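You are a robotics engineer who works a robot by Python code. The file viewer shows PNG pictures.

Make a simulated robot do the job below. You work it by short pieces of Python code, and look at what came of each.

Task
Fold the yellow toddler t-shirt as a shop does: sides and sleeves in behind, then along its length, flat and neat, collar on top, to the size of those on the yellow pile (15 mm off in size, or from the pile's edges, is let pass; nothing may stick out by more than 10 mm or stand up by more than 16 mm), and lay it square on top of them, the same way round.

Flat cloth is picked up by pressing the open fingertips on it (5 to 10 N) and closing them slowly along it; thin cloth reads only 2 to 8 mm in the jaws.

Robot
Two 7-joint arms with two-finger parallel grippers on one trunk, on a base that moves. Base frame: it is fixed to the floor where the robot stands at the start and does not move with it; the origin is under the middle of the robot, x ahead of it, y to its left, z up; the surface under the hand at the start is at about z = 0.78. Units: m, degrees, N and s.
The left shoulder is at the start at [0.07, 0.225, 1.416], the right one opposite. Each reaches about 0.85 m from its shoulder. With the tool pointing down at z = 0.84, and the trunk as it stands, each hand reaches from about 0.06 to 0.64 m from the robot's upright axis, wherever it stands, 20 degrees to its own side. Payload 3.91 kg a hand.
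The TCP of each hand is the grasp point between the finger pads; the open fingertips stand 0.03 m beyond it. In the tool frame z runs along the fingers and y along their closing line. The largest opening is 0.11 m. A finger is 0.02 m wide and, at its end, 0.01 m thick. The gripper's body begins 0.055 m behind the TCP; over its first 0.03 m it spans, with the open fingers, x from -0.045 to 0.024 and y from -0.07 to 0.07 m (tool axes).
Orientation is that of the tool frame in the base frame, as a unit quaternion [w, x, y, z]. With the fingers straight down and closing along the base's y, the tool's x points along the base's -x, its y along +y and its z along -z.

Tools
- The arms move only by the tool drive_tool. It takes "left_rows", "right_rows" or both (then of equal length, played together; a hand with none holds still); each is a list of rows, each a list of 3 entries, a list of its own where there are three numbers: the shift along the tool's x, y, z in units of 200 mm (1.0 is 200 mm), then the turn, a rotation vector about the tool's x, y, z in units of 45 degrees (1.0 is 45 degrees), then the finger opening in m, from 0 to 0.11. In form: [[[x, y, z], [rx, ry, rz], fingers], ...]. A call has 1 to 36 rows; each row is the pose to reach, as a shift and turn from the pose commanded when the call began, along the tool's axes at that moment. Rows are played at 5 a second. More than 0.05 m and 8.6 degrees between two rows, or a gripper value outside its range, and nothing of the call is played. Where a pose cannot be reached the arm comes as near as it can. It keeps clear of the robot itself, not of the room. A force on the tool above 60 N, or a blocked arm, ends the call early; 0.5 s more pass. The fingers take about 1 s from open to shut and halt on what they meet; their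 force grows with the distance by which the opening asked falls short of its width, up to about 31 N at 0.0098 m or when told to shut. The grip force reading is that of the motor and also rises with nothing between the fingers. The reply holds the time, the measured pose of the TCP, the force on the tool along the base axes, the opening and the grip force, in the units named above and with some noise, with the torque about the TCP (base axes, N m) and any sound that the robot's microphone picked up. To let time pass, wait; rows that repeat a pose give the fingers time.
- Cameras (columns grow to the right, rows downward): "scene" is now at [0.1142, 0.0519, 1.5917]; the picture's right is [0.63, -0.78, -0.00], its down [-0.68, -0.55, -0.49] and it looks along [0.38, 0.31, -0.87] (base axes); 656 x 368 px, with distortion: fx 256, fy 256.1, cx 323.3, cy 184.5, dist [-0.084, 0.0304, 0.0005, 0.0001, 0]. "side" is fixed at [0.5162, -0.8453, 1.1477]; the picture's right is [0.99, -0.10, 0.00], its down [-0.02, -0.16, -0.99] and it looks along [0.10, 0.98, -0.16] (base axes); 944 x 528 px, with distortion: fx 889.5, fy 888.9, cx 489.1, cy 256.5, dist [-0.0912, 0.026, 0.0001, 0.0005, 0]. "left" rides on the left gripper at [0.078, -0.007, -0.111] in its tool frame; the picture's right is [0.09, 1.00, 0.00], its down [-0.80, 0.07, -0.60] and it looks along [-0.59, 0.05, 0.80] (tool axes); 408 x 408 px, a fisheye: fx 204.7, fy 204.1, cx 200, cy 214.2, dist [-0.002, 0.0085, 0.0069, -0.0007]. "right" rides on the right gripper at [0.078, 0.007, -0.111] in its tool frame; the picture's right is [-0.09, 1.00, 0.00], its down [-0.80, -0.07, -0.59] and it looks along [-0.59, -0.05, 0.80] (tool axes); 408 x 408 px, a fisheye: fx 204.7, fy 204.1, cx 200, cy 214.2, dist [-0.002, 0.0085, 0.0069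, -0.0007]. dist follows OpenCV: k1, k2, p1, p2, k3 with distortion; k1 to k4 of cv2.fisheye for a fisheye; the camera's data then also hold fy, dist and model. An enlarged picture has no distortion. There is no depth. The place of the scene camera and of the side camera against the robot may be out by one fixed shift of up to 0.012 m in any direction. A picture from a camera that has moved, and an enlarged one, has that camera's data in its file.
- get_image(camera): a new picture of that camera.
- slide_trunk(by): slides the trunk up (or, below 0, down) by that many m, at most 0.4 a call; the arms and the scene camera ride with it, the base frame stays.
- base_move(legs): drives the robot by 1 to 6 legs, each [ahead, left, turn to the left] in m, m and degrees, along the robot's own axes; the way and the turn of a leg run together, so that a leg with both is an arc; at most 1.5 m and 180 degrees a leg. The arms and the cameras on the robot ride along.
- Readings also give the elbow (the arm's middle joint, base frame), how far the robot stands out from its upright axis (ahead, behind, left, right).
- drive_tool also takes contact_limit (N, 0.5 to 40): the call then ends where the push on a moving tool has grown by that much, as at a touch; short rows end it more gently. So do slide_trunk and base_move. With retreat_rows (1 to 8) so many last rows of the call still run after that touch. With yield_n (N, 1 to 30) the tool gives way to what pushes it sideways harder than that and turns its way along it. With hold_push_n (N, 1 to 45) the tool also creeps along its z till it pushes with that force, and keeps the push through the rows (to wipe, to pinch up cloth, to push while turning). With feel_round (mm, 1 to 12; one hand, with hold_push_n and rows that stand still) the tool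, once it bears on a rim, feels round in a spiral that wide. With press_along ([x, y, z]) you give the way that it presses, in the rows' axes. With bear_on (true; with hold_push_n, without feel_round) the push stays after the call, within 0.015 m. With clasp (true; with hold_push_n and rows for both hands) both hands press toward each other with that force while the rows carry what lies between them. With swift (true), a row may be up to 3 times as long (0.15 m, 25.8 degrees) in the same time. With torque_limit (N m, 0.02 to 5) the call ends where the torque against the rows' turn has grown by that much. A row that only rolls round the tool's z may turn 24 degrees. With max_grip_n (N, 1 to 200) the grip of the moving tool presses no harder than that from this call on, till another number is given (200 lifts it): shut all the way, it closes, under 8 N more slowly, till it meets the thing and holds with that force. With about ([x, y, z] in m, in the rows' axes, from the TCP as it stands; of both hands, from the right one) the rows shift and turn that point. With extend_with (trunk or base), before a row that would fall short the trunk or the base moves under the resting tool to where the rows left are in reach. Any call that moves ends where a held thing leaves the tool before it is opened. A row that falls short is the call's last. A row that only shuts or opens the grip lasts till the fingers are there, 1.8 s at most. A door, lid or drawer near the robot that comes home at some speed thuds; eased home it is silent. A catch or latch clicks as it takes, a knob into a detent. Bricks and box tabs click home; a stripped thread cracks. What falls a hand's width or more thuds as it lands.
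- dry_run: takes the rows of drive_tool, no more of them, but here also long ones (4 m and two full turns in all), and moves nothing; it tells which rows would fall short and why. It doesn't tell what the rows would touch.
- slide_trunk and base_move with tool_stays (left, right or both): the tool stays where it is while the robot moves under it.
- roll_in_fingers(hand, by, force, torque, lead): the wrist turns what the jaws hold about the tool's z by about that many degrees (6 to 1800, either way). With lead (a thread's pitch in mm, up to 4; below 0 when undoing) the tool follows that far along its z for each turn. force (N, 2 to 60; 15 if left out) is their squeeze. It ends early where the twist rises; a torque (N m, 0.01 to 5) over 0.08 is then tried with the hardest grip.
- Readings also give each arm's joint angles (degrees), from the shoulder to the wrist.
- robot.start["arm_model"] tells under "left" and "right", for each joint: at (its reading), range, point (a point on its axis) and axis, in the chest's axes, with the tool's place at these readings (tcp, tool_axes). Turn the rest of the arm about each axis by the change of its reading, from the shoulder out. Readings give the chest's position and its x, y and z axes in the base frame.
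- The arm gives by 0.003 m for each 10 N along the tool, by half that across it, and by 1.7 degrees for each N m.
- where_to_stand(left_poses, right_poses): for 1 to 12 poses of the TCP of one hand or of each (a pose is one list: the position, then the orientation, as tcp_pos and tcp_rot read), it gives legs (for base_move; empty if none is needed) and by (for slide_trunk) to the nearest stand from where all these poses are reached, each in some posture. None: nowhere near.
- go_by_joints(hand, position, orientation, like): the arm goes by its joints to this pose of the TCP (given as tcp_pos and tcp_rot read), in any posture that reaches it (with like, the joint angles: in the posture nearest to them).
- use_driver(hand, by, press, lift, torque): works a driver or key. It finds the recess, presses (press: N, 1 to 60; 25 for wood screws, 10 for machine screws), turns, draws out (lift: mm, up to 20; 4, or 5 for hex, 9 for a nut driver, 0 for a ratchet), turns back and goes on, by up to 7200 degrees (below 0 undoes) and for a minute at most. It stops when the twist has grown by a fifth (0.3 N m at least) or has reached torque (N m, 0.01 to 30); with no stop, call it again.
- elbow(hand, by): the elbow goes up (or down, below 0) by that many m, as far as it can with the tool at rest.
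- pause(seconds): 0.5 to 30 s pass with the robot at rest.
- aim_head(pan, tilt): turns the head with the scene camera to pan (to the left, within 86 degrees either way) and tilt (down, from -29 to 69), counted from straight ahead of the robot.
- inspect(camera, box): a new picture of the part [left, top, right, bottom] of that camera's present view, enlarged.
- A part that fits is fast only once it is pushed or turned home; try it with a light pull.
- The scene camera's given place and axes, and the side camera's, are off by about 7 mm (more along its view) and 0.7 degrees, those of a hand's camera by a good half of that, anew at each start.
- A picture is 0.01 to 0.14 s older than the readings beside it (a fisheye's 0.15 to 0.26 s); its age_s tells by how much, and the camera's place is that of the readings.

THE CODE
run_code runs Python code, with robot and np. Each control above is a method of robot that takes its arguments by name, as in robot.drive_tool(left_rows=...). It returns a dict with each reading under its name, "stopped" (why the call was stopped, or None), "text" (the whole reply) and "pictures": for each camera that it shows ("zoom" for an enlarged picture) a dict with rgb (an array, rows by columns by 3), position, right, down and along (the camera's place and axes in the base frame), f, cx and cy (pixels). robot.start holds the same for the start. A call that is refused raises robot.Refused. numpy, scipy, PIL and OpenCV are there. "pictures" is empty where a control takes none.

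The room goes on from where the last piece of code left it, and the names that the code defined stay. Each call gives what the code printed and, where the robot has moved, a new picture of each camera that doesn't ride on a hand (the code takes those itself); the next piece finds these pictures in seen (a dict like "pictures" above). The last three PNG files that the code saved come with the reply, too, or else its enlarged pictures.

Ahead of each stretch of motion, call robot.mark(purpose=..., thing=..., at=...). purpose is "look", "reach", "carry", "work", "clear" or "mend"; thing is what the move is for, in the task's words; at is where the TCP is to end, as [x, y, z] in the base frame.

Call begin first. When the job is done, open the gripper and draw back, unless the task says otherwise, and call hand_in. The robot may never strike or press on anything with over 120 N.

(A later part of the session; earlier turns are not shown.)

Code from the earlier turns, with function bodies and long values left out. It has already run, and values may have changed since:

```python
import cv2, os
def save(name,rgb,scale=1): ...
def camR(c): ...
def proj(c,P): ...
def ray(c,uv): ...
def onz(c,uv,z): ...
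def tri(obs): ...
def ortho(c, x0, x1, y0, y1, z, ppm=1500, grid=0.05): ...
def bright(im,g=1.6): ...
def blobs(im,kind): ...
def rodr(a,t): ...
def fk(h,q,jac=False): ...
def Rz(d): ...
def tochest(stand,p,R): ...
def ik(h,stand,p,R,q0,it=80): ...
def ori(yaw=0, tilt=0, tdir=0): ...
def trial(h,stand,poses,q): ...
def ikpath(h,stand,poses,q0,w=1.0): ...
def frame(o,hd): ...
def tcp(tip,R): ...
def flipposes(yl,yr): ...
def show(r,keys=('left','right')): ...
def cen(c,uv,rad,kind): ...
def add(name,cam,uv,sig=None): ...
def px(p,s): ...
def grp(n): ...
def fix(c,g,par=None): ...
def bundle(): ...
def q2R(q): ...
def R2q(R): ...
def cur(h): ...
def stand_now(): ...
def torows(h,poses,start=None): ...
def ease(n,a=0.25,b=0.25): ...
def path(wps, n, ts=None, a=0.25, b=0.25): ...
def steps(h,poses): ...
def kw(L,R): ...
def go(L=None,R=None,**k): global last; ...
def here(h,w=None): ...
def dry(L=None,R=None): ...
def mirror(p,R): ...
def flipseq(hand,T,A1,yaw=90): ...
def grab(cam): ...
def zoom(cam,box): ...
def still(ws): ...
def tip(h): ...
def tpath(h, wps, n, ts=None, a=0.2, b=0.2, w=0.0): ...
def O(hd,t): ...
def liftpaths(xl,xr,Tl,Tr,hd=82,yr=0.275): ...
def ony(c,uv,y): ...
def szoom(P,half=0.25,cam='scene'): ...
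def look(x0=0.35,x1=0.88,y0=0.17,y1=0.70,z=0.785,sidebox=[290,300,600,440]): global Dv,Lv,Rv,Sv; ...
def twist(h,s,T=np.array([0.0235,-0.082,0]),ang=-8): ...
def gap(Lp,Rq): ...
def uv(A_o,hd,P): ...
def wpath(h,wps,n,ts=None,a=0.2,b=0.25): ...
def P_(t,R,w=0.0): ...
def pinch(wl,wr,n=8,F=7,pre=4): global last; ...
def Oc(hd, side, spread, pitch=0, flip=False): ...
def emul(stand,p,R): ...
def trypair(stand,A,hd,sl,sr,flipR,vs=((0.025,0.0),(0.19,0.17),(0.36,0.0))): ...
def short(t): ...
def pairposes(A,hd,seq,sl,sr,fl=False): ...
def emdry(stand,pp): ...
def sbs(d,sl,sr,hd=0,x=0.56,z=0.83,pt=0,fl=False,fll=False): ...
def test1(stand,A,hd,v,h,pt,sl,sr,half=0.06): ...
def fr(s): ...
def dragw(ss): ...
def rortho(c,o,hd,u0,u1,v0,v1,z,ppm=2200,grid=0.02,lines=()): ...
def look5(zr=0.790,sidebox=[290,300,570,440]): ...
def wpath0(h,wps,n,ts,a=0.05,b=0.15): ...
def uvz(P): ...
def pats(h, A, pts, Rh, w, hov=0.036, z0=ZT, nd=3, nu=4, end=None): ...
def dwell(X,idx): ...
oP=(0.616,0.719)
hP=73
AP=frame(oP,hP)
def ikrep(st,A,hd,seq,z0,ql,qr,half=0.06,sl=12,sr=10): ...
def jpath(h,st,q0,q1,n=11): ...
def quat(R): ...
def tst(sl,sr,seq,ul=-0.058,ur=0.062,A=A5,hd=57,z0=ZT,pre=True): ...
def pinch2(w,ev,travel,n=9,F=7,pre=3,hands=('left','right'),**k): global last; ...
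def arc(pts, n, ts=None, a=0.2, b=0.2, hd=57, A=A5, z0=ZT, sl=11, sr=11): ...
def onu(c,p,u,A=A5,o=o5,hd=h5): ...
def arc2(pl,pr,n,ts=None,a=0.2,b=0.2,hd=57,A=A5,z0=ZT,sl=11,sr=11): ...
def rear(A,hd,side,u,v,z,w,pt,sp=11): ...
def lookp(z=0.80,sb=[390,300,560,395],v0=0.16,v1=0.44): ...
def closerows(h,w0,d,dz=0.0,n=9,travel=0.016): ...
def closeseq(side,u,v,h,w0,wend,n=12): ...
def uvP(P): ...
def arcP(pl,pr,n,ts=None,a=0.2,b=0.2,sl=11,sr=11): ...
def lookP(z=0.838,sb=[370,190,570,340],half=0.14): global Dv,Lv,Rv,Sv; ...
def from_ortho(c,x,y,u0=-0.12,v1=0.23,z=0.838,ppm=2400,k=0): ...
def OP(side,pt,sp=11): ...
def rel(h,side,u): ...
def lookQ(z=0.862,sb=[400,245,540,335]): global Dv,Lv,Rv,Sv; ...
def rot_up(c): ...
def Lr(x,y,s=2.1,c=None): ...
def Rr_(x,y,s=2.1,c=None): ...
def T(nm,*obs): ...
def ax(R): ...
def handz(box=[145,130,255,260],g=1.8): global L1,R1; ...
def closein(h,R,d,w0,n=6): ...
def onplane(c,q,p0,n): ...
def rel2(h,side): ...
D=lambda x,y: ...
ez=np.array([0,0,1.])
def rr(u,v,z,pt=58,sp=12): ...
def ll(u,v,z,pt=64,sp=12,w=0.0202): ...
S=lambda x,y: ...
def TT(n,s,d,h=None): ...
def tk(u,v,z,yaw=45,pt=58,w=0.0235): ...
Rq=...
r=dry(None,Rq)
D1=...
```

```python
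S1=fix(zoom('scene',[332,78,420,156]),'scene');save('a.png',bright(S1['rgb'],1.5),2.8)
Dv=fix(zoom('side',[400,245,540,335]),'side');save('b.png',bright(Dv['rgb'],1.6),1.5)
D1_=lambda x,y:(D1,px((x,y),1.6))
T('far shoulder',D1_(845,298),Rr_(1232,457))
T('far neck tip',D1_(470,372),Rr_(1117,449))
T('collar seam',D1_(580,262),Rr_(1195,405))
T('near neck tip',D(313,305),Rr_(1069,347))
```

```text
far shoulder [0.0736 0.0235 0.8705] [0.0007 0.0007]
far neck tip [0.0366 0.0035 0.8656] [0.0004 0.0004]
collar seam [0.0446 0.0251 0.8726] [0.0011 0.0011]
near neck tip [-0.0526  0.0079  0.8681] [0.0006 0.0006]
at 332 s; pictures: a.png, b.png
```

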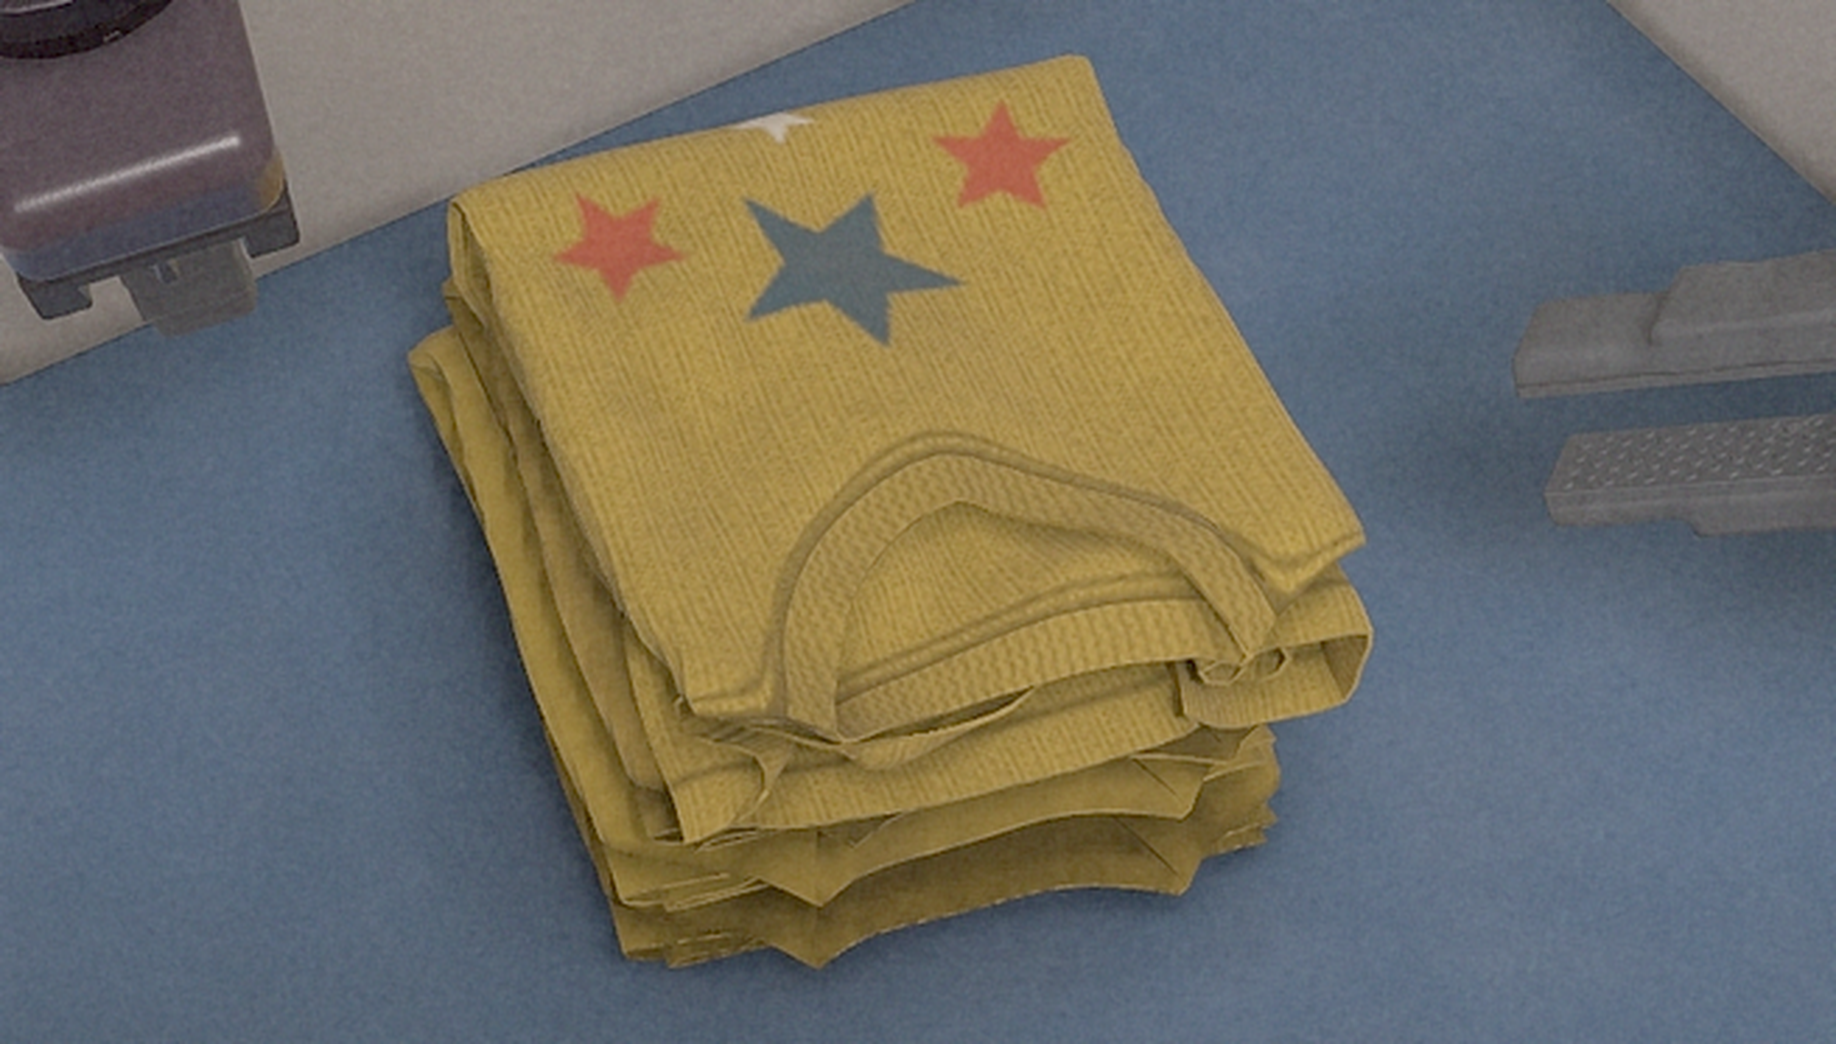

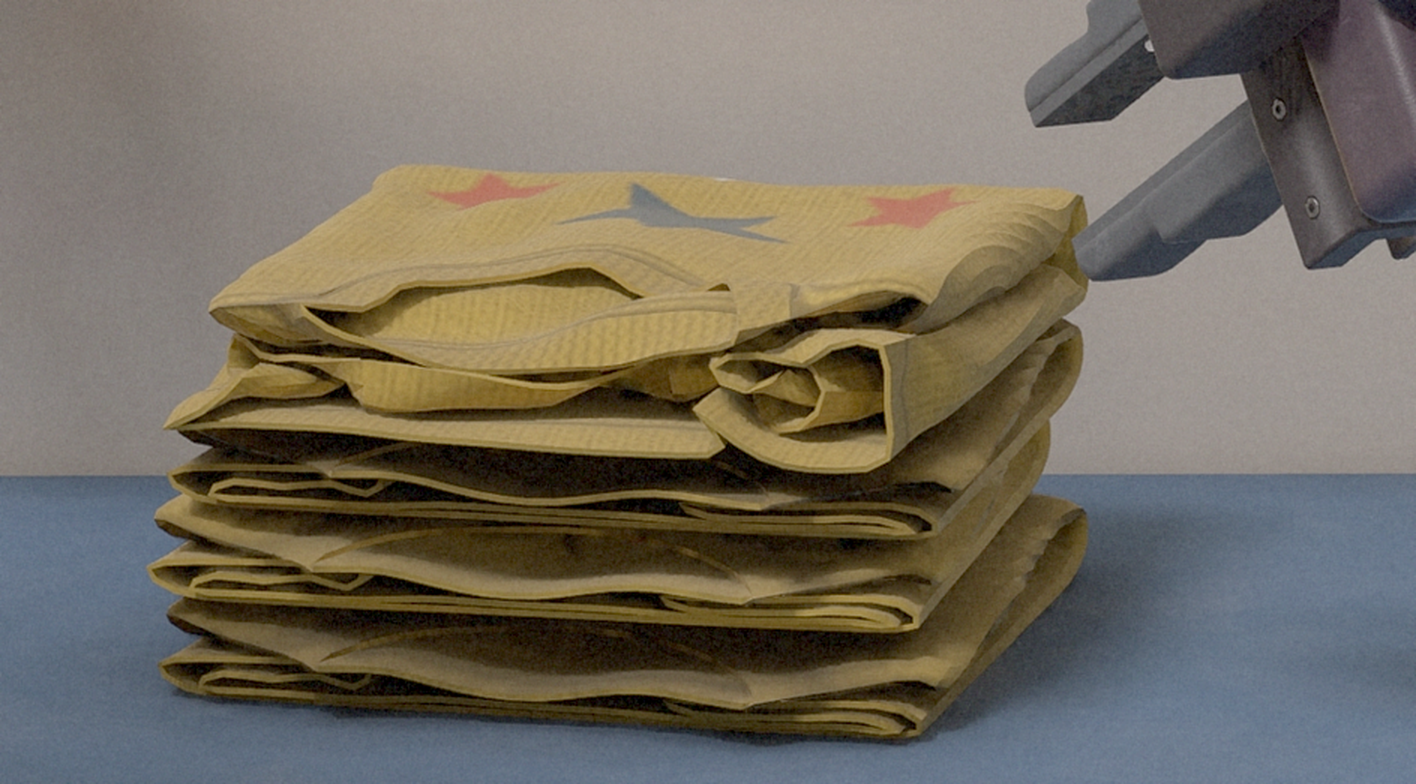

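```python
Rq=wpath('right',[tk(0.085,0.017,0.892,43,61),tk(0.056,0.023,0.886,40,65),tk(0.053,0.023,0.858,40,65),tk(0.0525,0.023,0.855,40,65),tk(0.0525,0.023,0.855,40,65),tk(0.054,0.023,0.880,40,64),tk(0.085,0.02,0.912,36,54,0.03)],22,[0,1,2,3.4,3.75,4.4,5.3,6.5],a=0.12,b=0.15)
r=dry(None,Rq)
if 'every row' in r['text']:
    robot.mark(purpose='work',thing='yellow t-shirt: pat the far shoulder flat',at=list(map(float,Rq[-1][0])))
    go(None,Rq)
    print(uvP(tip('right')))
    S1=fix(zoom('scene',[332,78,420,156]),'scene');save('a.png',bright(S1['rgb'],1.5),2.8)
    Dv=fix(zoom('side',[400,245,540,335]),'side');save('b.png',bright(Dv['rgb'],1.6),1.5)
    handz([90,100,300,270],1.9)
```

```text
steps None (np.float64(0.0126), np.float64(2.9)) | every row is in reach
t 336.5 stopped: None
left pos [0.4754 0.87   0.9899] rot [0.168 0.174 0.945 0.219] F [1.0, 0.5, -1.8] w 0.0595 g 0.1 q [84.5, 24.0, -84.7, 82.8, -68.1, -28.1, 67.2]
right pos [0.7157 0.7072 0.9493] rot [-0.448  0.879  0.147 -0.072] F [3.1, -0.9, 0.2] w 0.0295 g 0.0 q [82.0, 58.3, -102.0, 79.2, -22.0, 26.4, -22.7]
base [0.1335, 0.334, 53.3] chest [0.14, 0.3395, 1.2367]
[0.0847 0.0376 0.9317]
at 336 s; pictures: scene, side, a.png, b.png, c.png
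```

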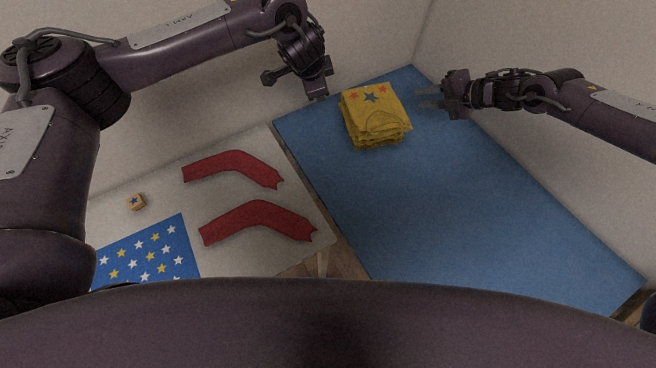

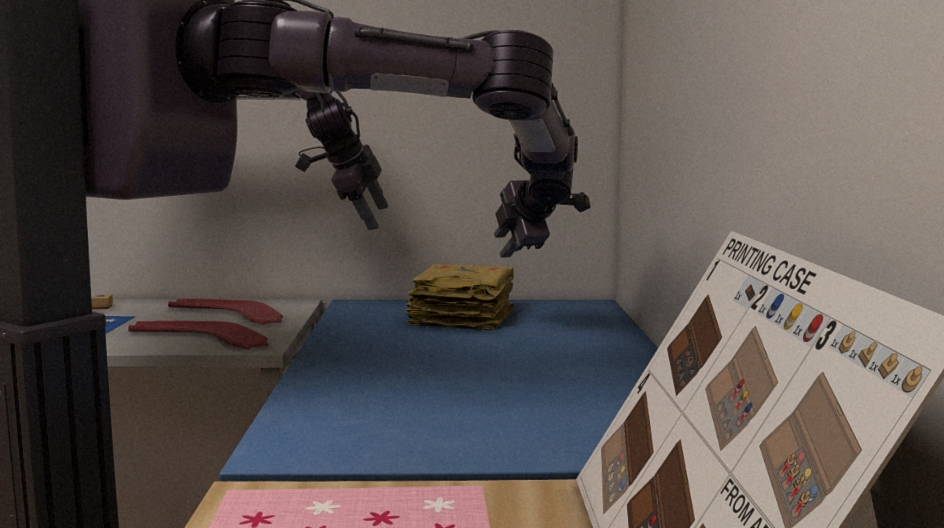

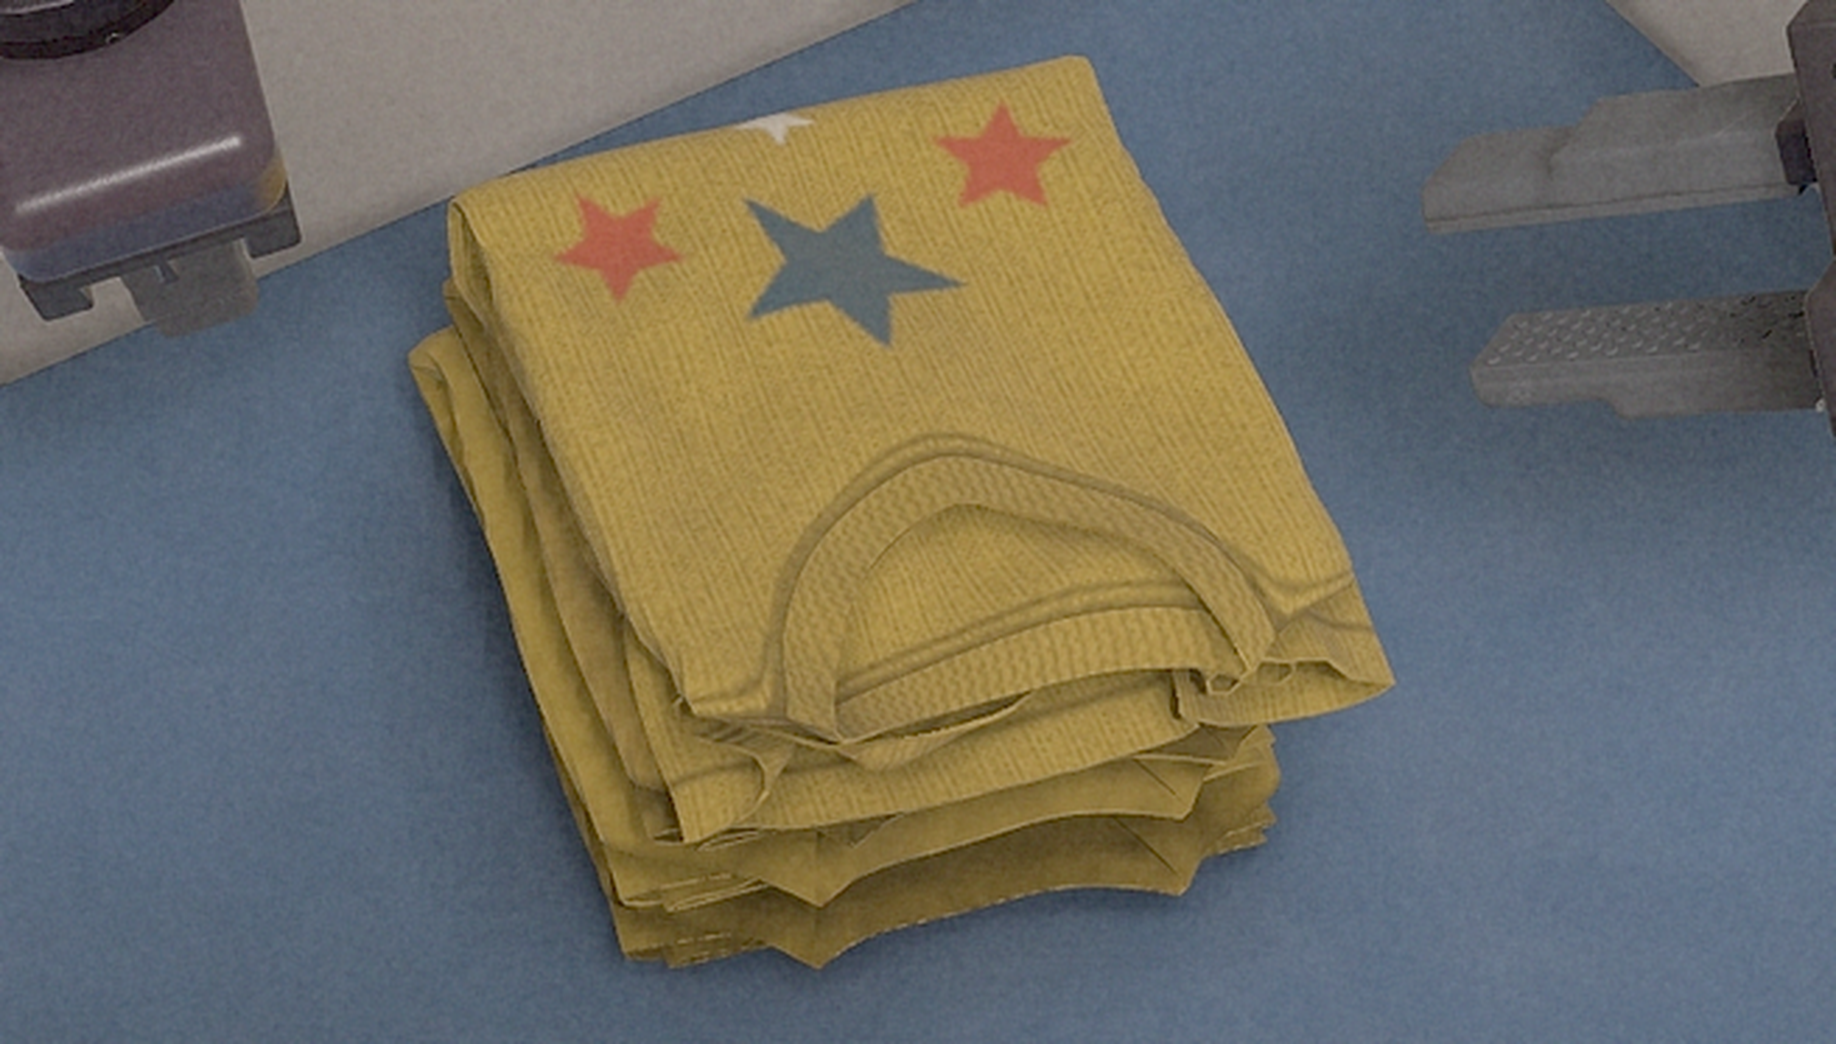

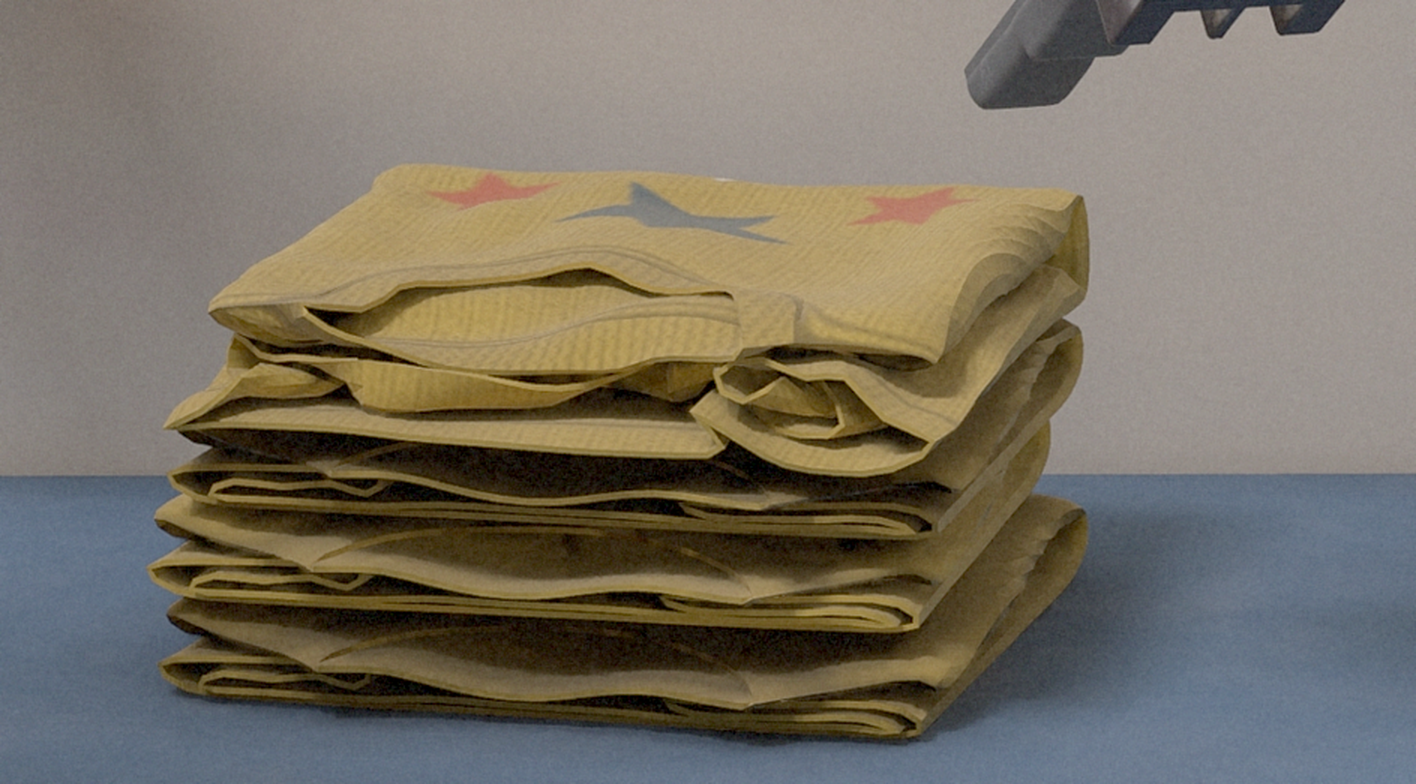

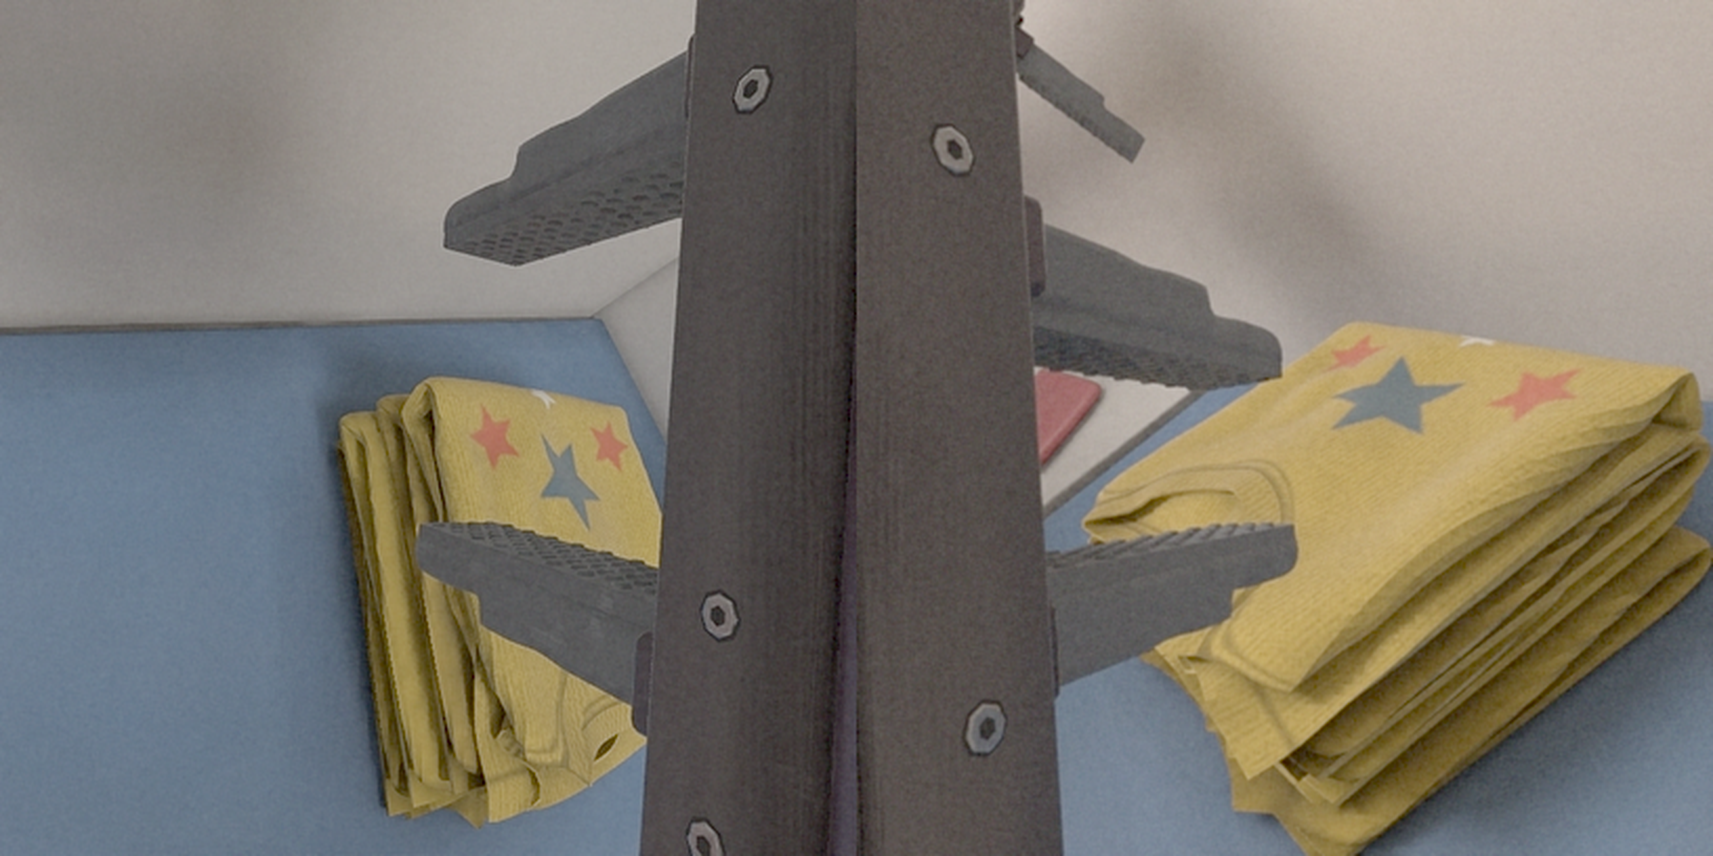

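```python
TT('near neck tip',S(838,740),D(303,307),Rr_(1084,522))
TT('far neck tip',S(1252,675),D(737,358))
TT('near shoulder',S(697,715),D(209,308),Lr(530,762))
TT('far shoulder',S(1355,580),D(937,360),Rr_(1290,689))
TT('near hem',S(685,842),D(165,428),Lr(494,822))
TT('far hem',S(1394,684),D(932,445),Rr_(1247,779))
TT('hem curl',S(1205,685),D(718,370))
TT('hem mid',S(1185,725),D(712,457))
TT('inner hem near',S(885,768),D(390,410))
TT('front neck',S(965,504),D(588,269),Rr_(1228,487))
TT('blue tip',S(891,348),D(650,228),Rr_(1335,430))
TT('blue near tip',S(747,320),D(553,222),Lr(541,496))
TT('blue far tip',S(963,284),D(786,243),Rr_(1424,434))
TT('blue top',S(745,200),D(633,183),Lr(543,432))
TT('red far',S(1002,160),D(910,207),Rr_(1533,393))
TT('red near',S(618,247),D(490,192),Lr(493,436))
TT('far fold',S(1083,57),D(1075,192),Rr_(1685,370))
TT('near fold',S(455,200),D(400,166),Lr(428,379))
for q in[(1275,762),(1330,718),(1400,650),(1470,585),(1560,515),(1650,455)]:
    print(q,[uvP(onplane(*Rr_(*q),ez*z,ez))[:2].tolist() for z in(0.845,0.85)])
for q in[(1375,640),(1355,590)]:
    print('S',q,[uvP(onplane(*S(*q),ez*z,ez))[:2].tolist() for z in(0.845,0.85)])
for q in[(1330,520),(1250,365),(1190,255),(1130,150)]:
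    print('S chest',q,[uvP(onplane(*S(*q),ez*z,ez))[:2].tolist() for z in(0.86,0.865)])
```

```text
near neck tip | SD [-0.0547  0.0035  0.8683] | HD [-0.0543  0.0084  0.8667] 0.0016 | HS [-0.054   0.0072  0.8642] 0.0015
far neck tip | SD [ 0.0387 -0.0027  0.863 ]
near shoulder | SD [-0.0794  0.0209  0.8643] | HD [-0.0793  0.0239  0.8645] 0.0003 | HS [-0.0782  0.0231  0.8621] 0.0014
far shoulder | SD [0.0752 0.0183 0.8596] | HD [0.0761 0.0237 0.8583] 0.0015 | HS [0.0769 0.0225 0.8556] 0.0017
near hem | SD [-0.0847  0.0056  0.8416] | HD [-0.0838  0.0076  0.8423] 0.001 | HS [-0.0835  0.007   0.8408] 0.0019
far hem | SD [ 0.0786 -0.0024  0.8465] | HD [0.0796 0.0009 0.8451] 0.0017 | HS [0.0805 0.0004 0.843 ] 0.0007
hem curl | SD [0.0325 0.002  0.8584]
hem mid | SD [0.0322 0.0036 0.8412]
inner hem near | SD [-0.0376  0.0086  0.8465]
front neck | SD [-0.0056  0.0542  0.87  ] | HD [-0.0067  0.0594  0.8692] 0.0001 | HS [-0.0049  0.0572  0.8692] 0.0019
blue tip | SD [-0.0034  0.1017  0.8707] | HD [-0.0033  0.1085  0.8683] 0.002 | HS [-0.0012  0.1068  0.8664] 0.0015
blue near tip | SD [-0.0298  0.1217  0.8677] | HD [-0.0297  0.1252  0.8682] 0.0006 | HS [-0.0284  0.1248  0.866 ] 0.0018
blue far tip | SD [0.023  0.1201 0.8654] | HD [0.0232 0.1275 0.8627] 0.0022 | HS [0.0256 0.1255 0.861 ] 0.0014
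blue top | SD [-0.0189  0.1532  0.8718] | HD [-0.0187  0.157   0.8726] 0.001 | HS [-0.0176  0.1565  0.8709] 0.0022
red far | SD [0.0448 0.1507 0.8692] | HD [0.0447 0.1589 0.8668] 0.0018 | HS [0.0474 0.1559 0.8657] 0.0016
red near | SD [-0.0509  0.15    0.8692] | HD [-0.0514  0.1551  0.8691] 0.0003 | HS [-0.0485  0.1556  0.8652] 0.0018
far fold | SD [0.0772 0.1772 0.8693] | HD [0.0776 0.1852 0.8673] 0.0018 | HS [0.0799 0.1823 0.8661] 0.0017
near fold | SD [-0.0801  0.1769  0.8688] | HD [-0.0802  0.1823  0.8687] 0.0011 | HS [-0.0793  0.1822  0.8641] 0.0021
(1275, 762) [[0.0829, 0.0096], [0.0868, 0.0089]]
(1330, 718) [[0.0827, 0.029], [0.0865, 0.0277]]
(1400, 650) [[0.0792, 0.0581], [0.0832, 0.0559]]
(1470, 585) [[0.0763, 0.0893], [0.0803, 0.0861]]
(1560, 515) [[0.0761, 0.1285], [0.0802, 0.1241]]
(1650, 455) [[0.079, 0.1663], [0.083, 0.1607]]
S (1375, 640) [[0.0807, 0.0109], [0.0773, 0.0075]]
S (1355, 590) [[0.0828, 0.0254], [0.0794, 0.0218]]
S chest (1330, 520) [[0.0761, 0.0346], [0.0726, 0.0309]]
S chest (1250, 365) [[0.0789, 0.0823], [0.0754, 0.0781]]
S chest (1190, 255) [[0.0802, 0.118], [0.0767, 0.1135]]
S chest (1130, 150) [[0.0809, 0.1537], [0.0774, 0.1489]]
at 336 s; pictures: none, as the robot has not moved
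```

```python
Rl_=cur('left')[1]
L=wpath('left',[(AP(-0.21,0.03,1.02),OP(-1,24,14),0.09)],12,None,0.3,0.35)
Rq=wpath('right',[(AP(0.135,-0.085,1.01),Rz(20)@OP(1,38,0),0.09)],12,None,0.3,0.35)
r=dry(L,Rq)
if 'every row' in r['text']:
    robot.mark(purpose='clear',thing='yellow t-shirt: hands away from the pile',at=list(map(float,Rq[-1][0])))
    go(L,Rq)
    D_a=fix(zoom('side',[400,245,540,335]),'side')
    r=robot.pause(seconds=4)
    Dv=fix(zoom('side',[400,245,540,335]),'side');save('b.png',bright(Dv['rgb'],1.6),1.5)
    Sv=szoom(AP(0,0.09,0.86),0.12);save('a.png',np.hstack([rortho(Sv,oP,hP,-0.12,0.12,-0.04,0.23,0.866,2800)]))
    Lv=fix(grab('left'),'left');Rv=fix(grab('right'),'right');save('c.png',bright(np.hstack([np.rot90(Lv['rgb'],1),np.rot90(Rv['rgb'],-1)]),1.5),2)
    g=lambda c:cv2.GaussianBlur(cv2.cvtColor(np.ascontiguousarray(c['rgb']),cv2.COLOR_RGB2GRAY),(0,0),1.2)
    fl=cv2.calcOpticalFlowFarneback(g(D_a),g(Dv),None,0.5,3,25,3,7,1.5,0)[110:310,110:720]
    print('drift px (3.1 px/mm): 99%',np.percentile(np.linalg.norm(fl,axis=2),99))
```

```text
steps (np.float64(0.0119), np.float64(0.5)) (np.float64(0.0167), np.float64(2.4)) | every row is in reach
t 339.4 stopped: None
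left pos [0.4135 0.8005 1.0475] rot [0.148 0.17  0.957 0.181] F [-0.3, 2.1, -2.7] w 0.091 g 0.1 q [101.4, 29.6, -93.9, 104.0, -76.2, -14.0, 90.1]
right pos [0.7204 0.5801 1.0338] rot [-0.326  0.945  0.022 -0.009] F [2.4, -0.9, 0.0] w 0.0883 g 0.1 q [100.3, 80.0, -100.2, 105.1, -51.9, 10.1, -10.4]
base [0.1335, 0.334, 53.3] chest [0.1394, 0.3385, 1.238]
drift px (3.1 px/mm): 99% 0.4140147
at 343 s; pictures: scene, side, b.png, a.png, c.png
```

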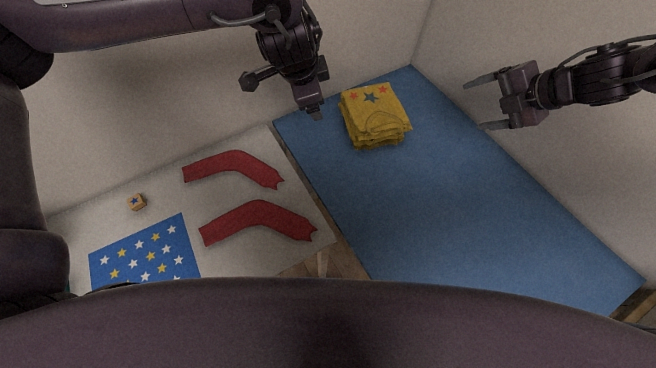

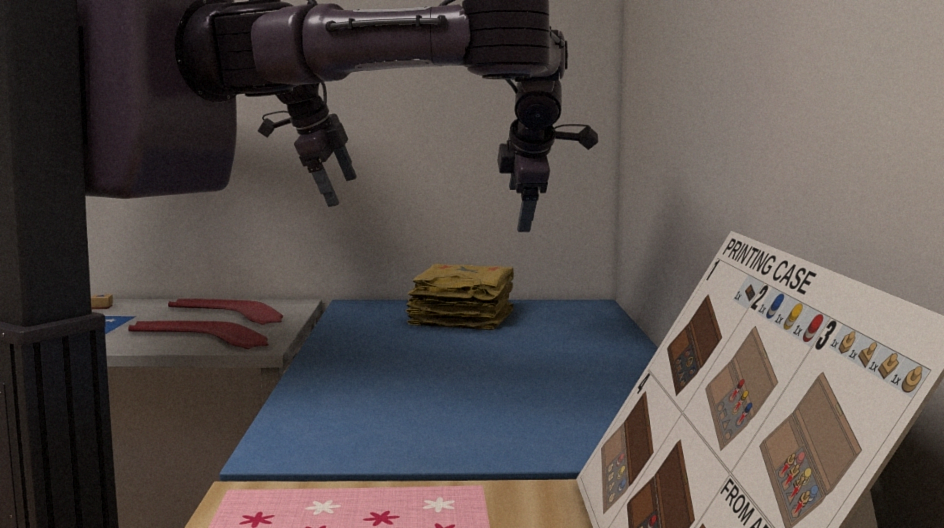

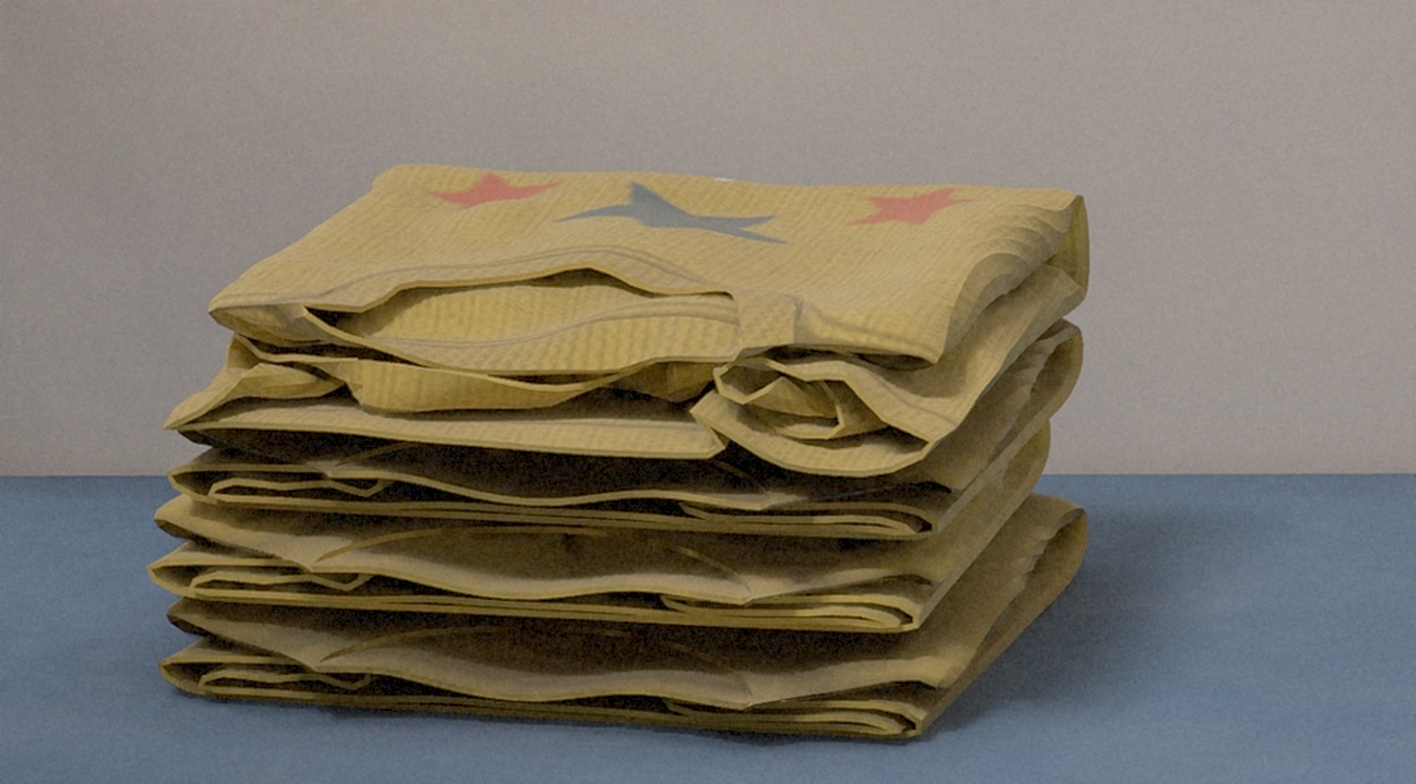

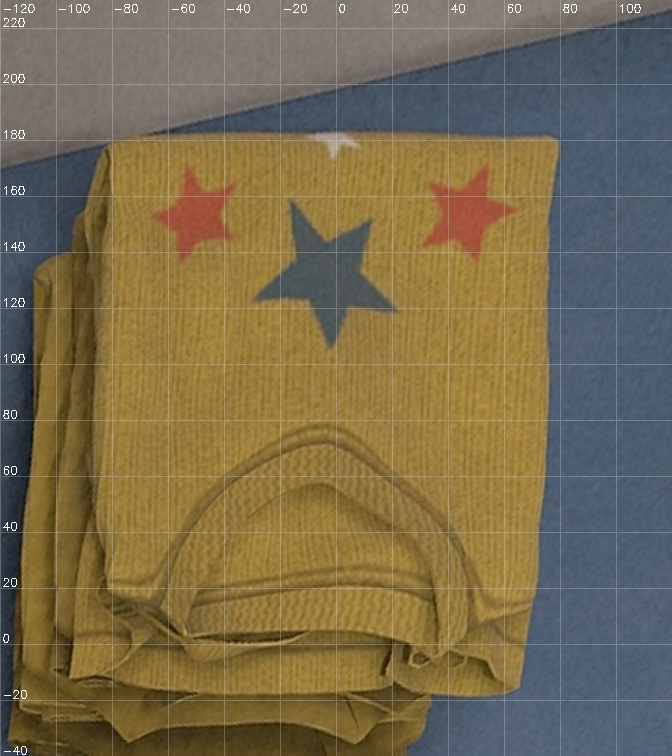

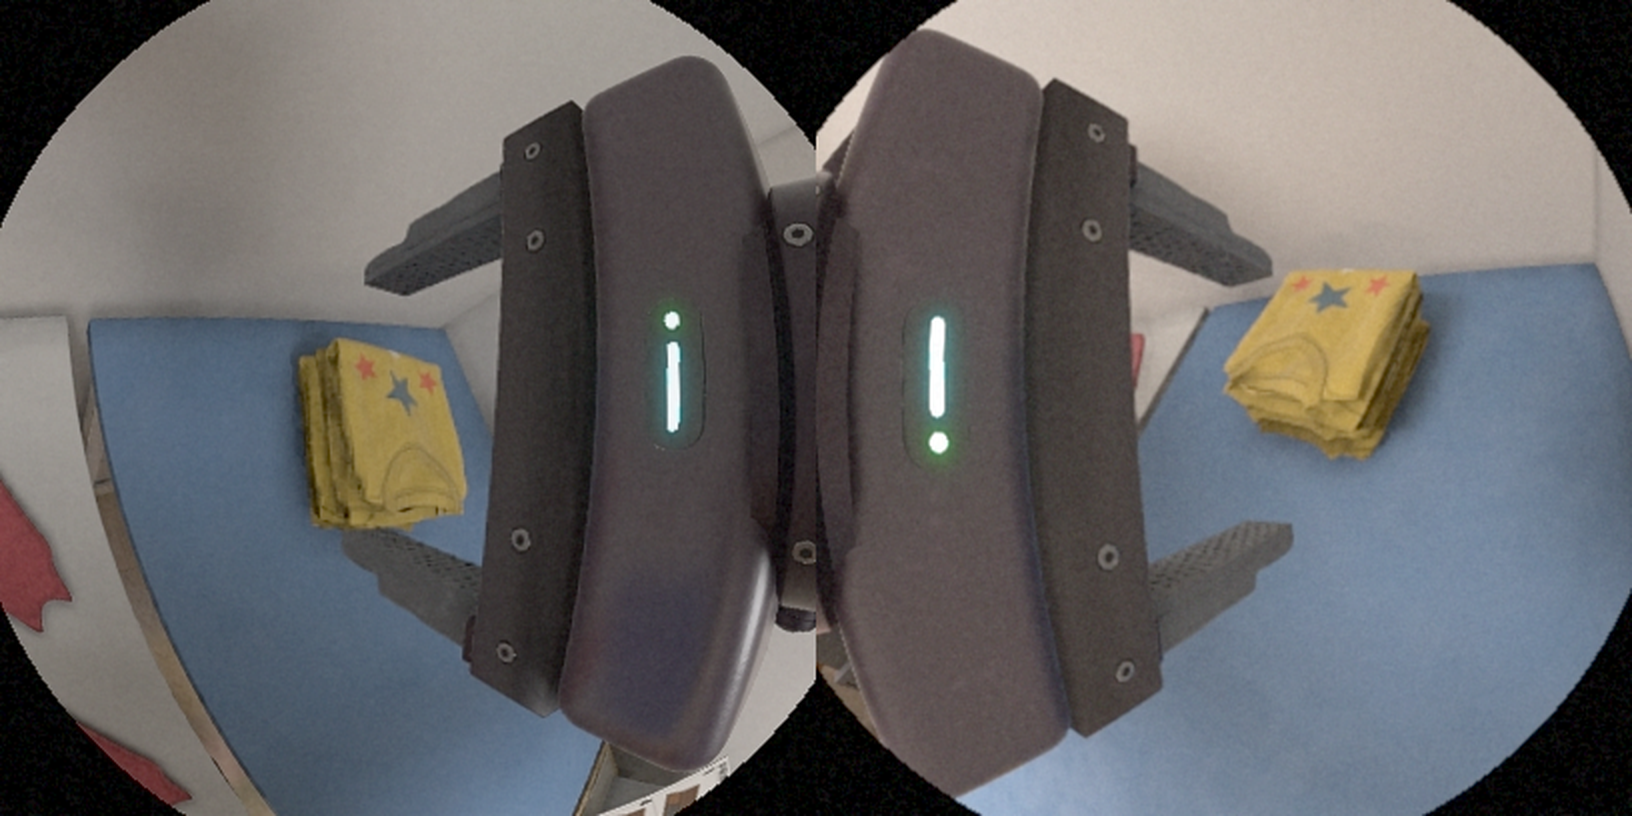

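Request:
hand_in()

```text
Handed in.
```

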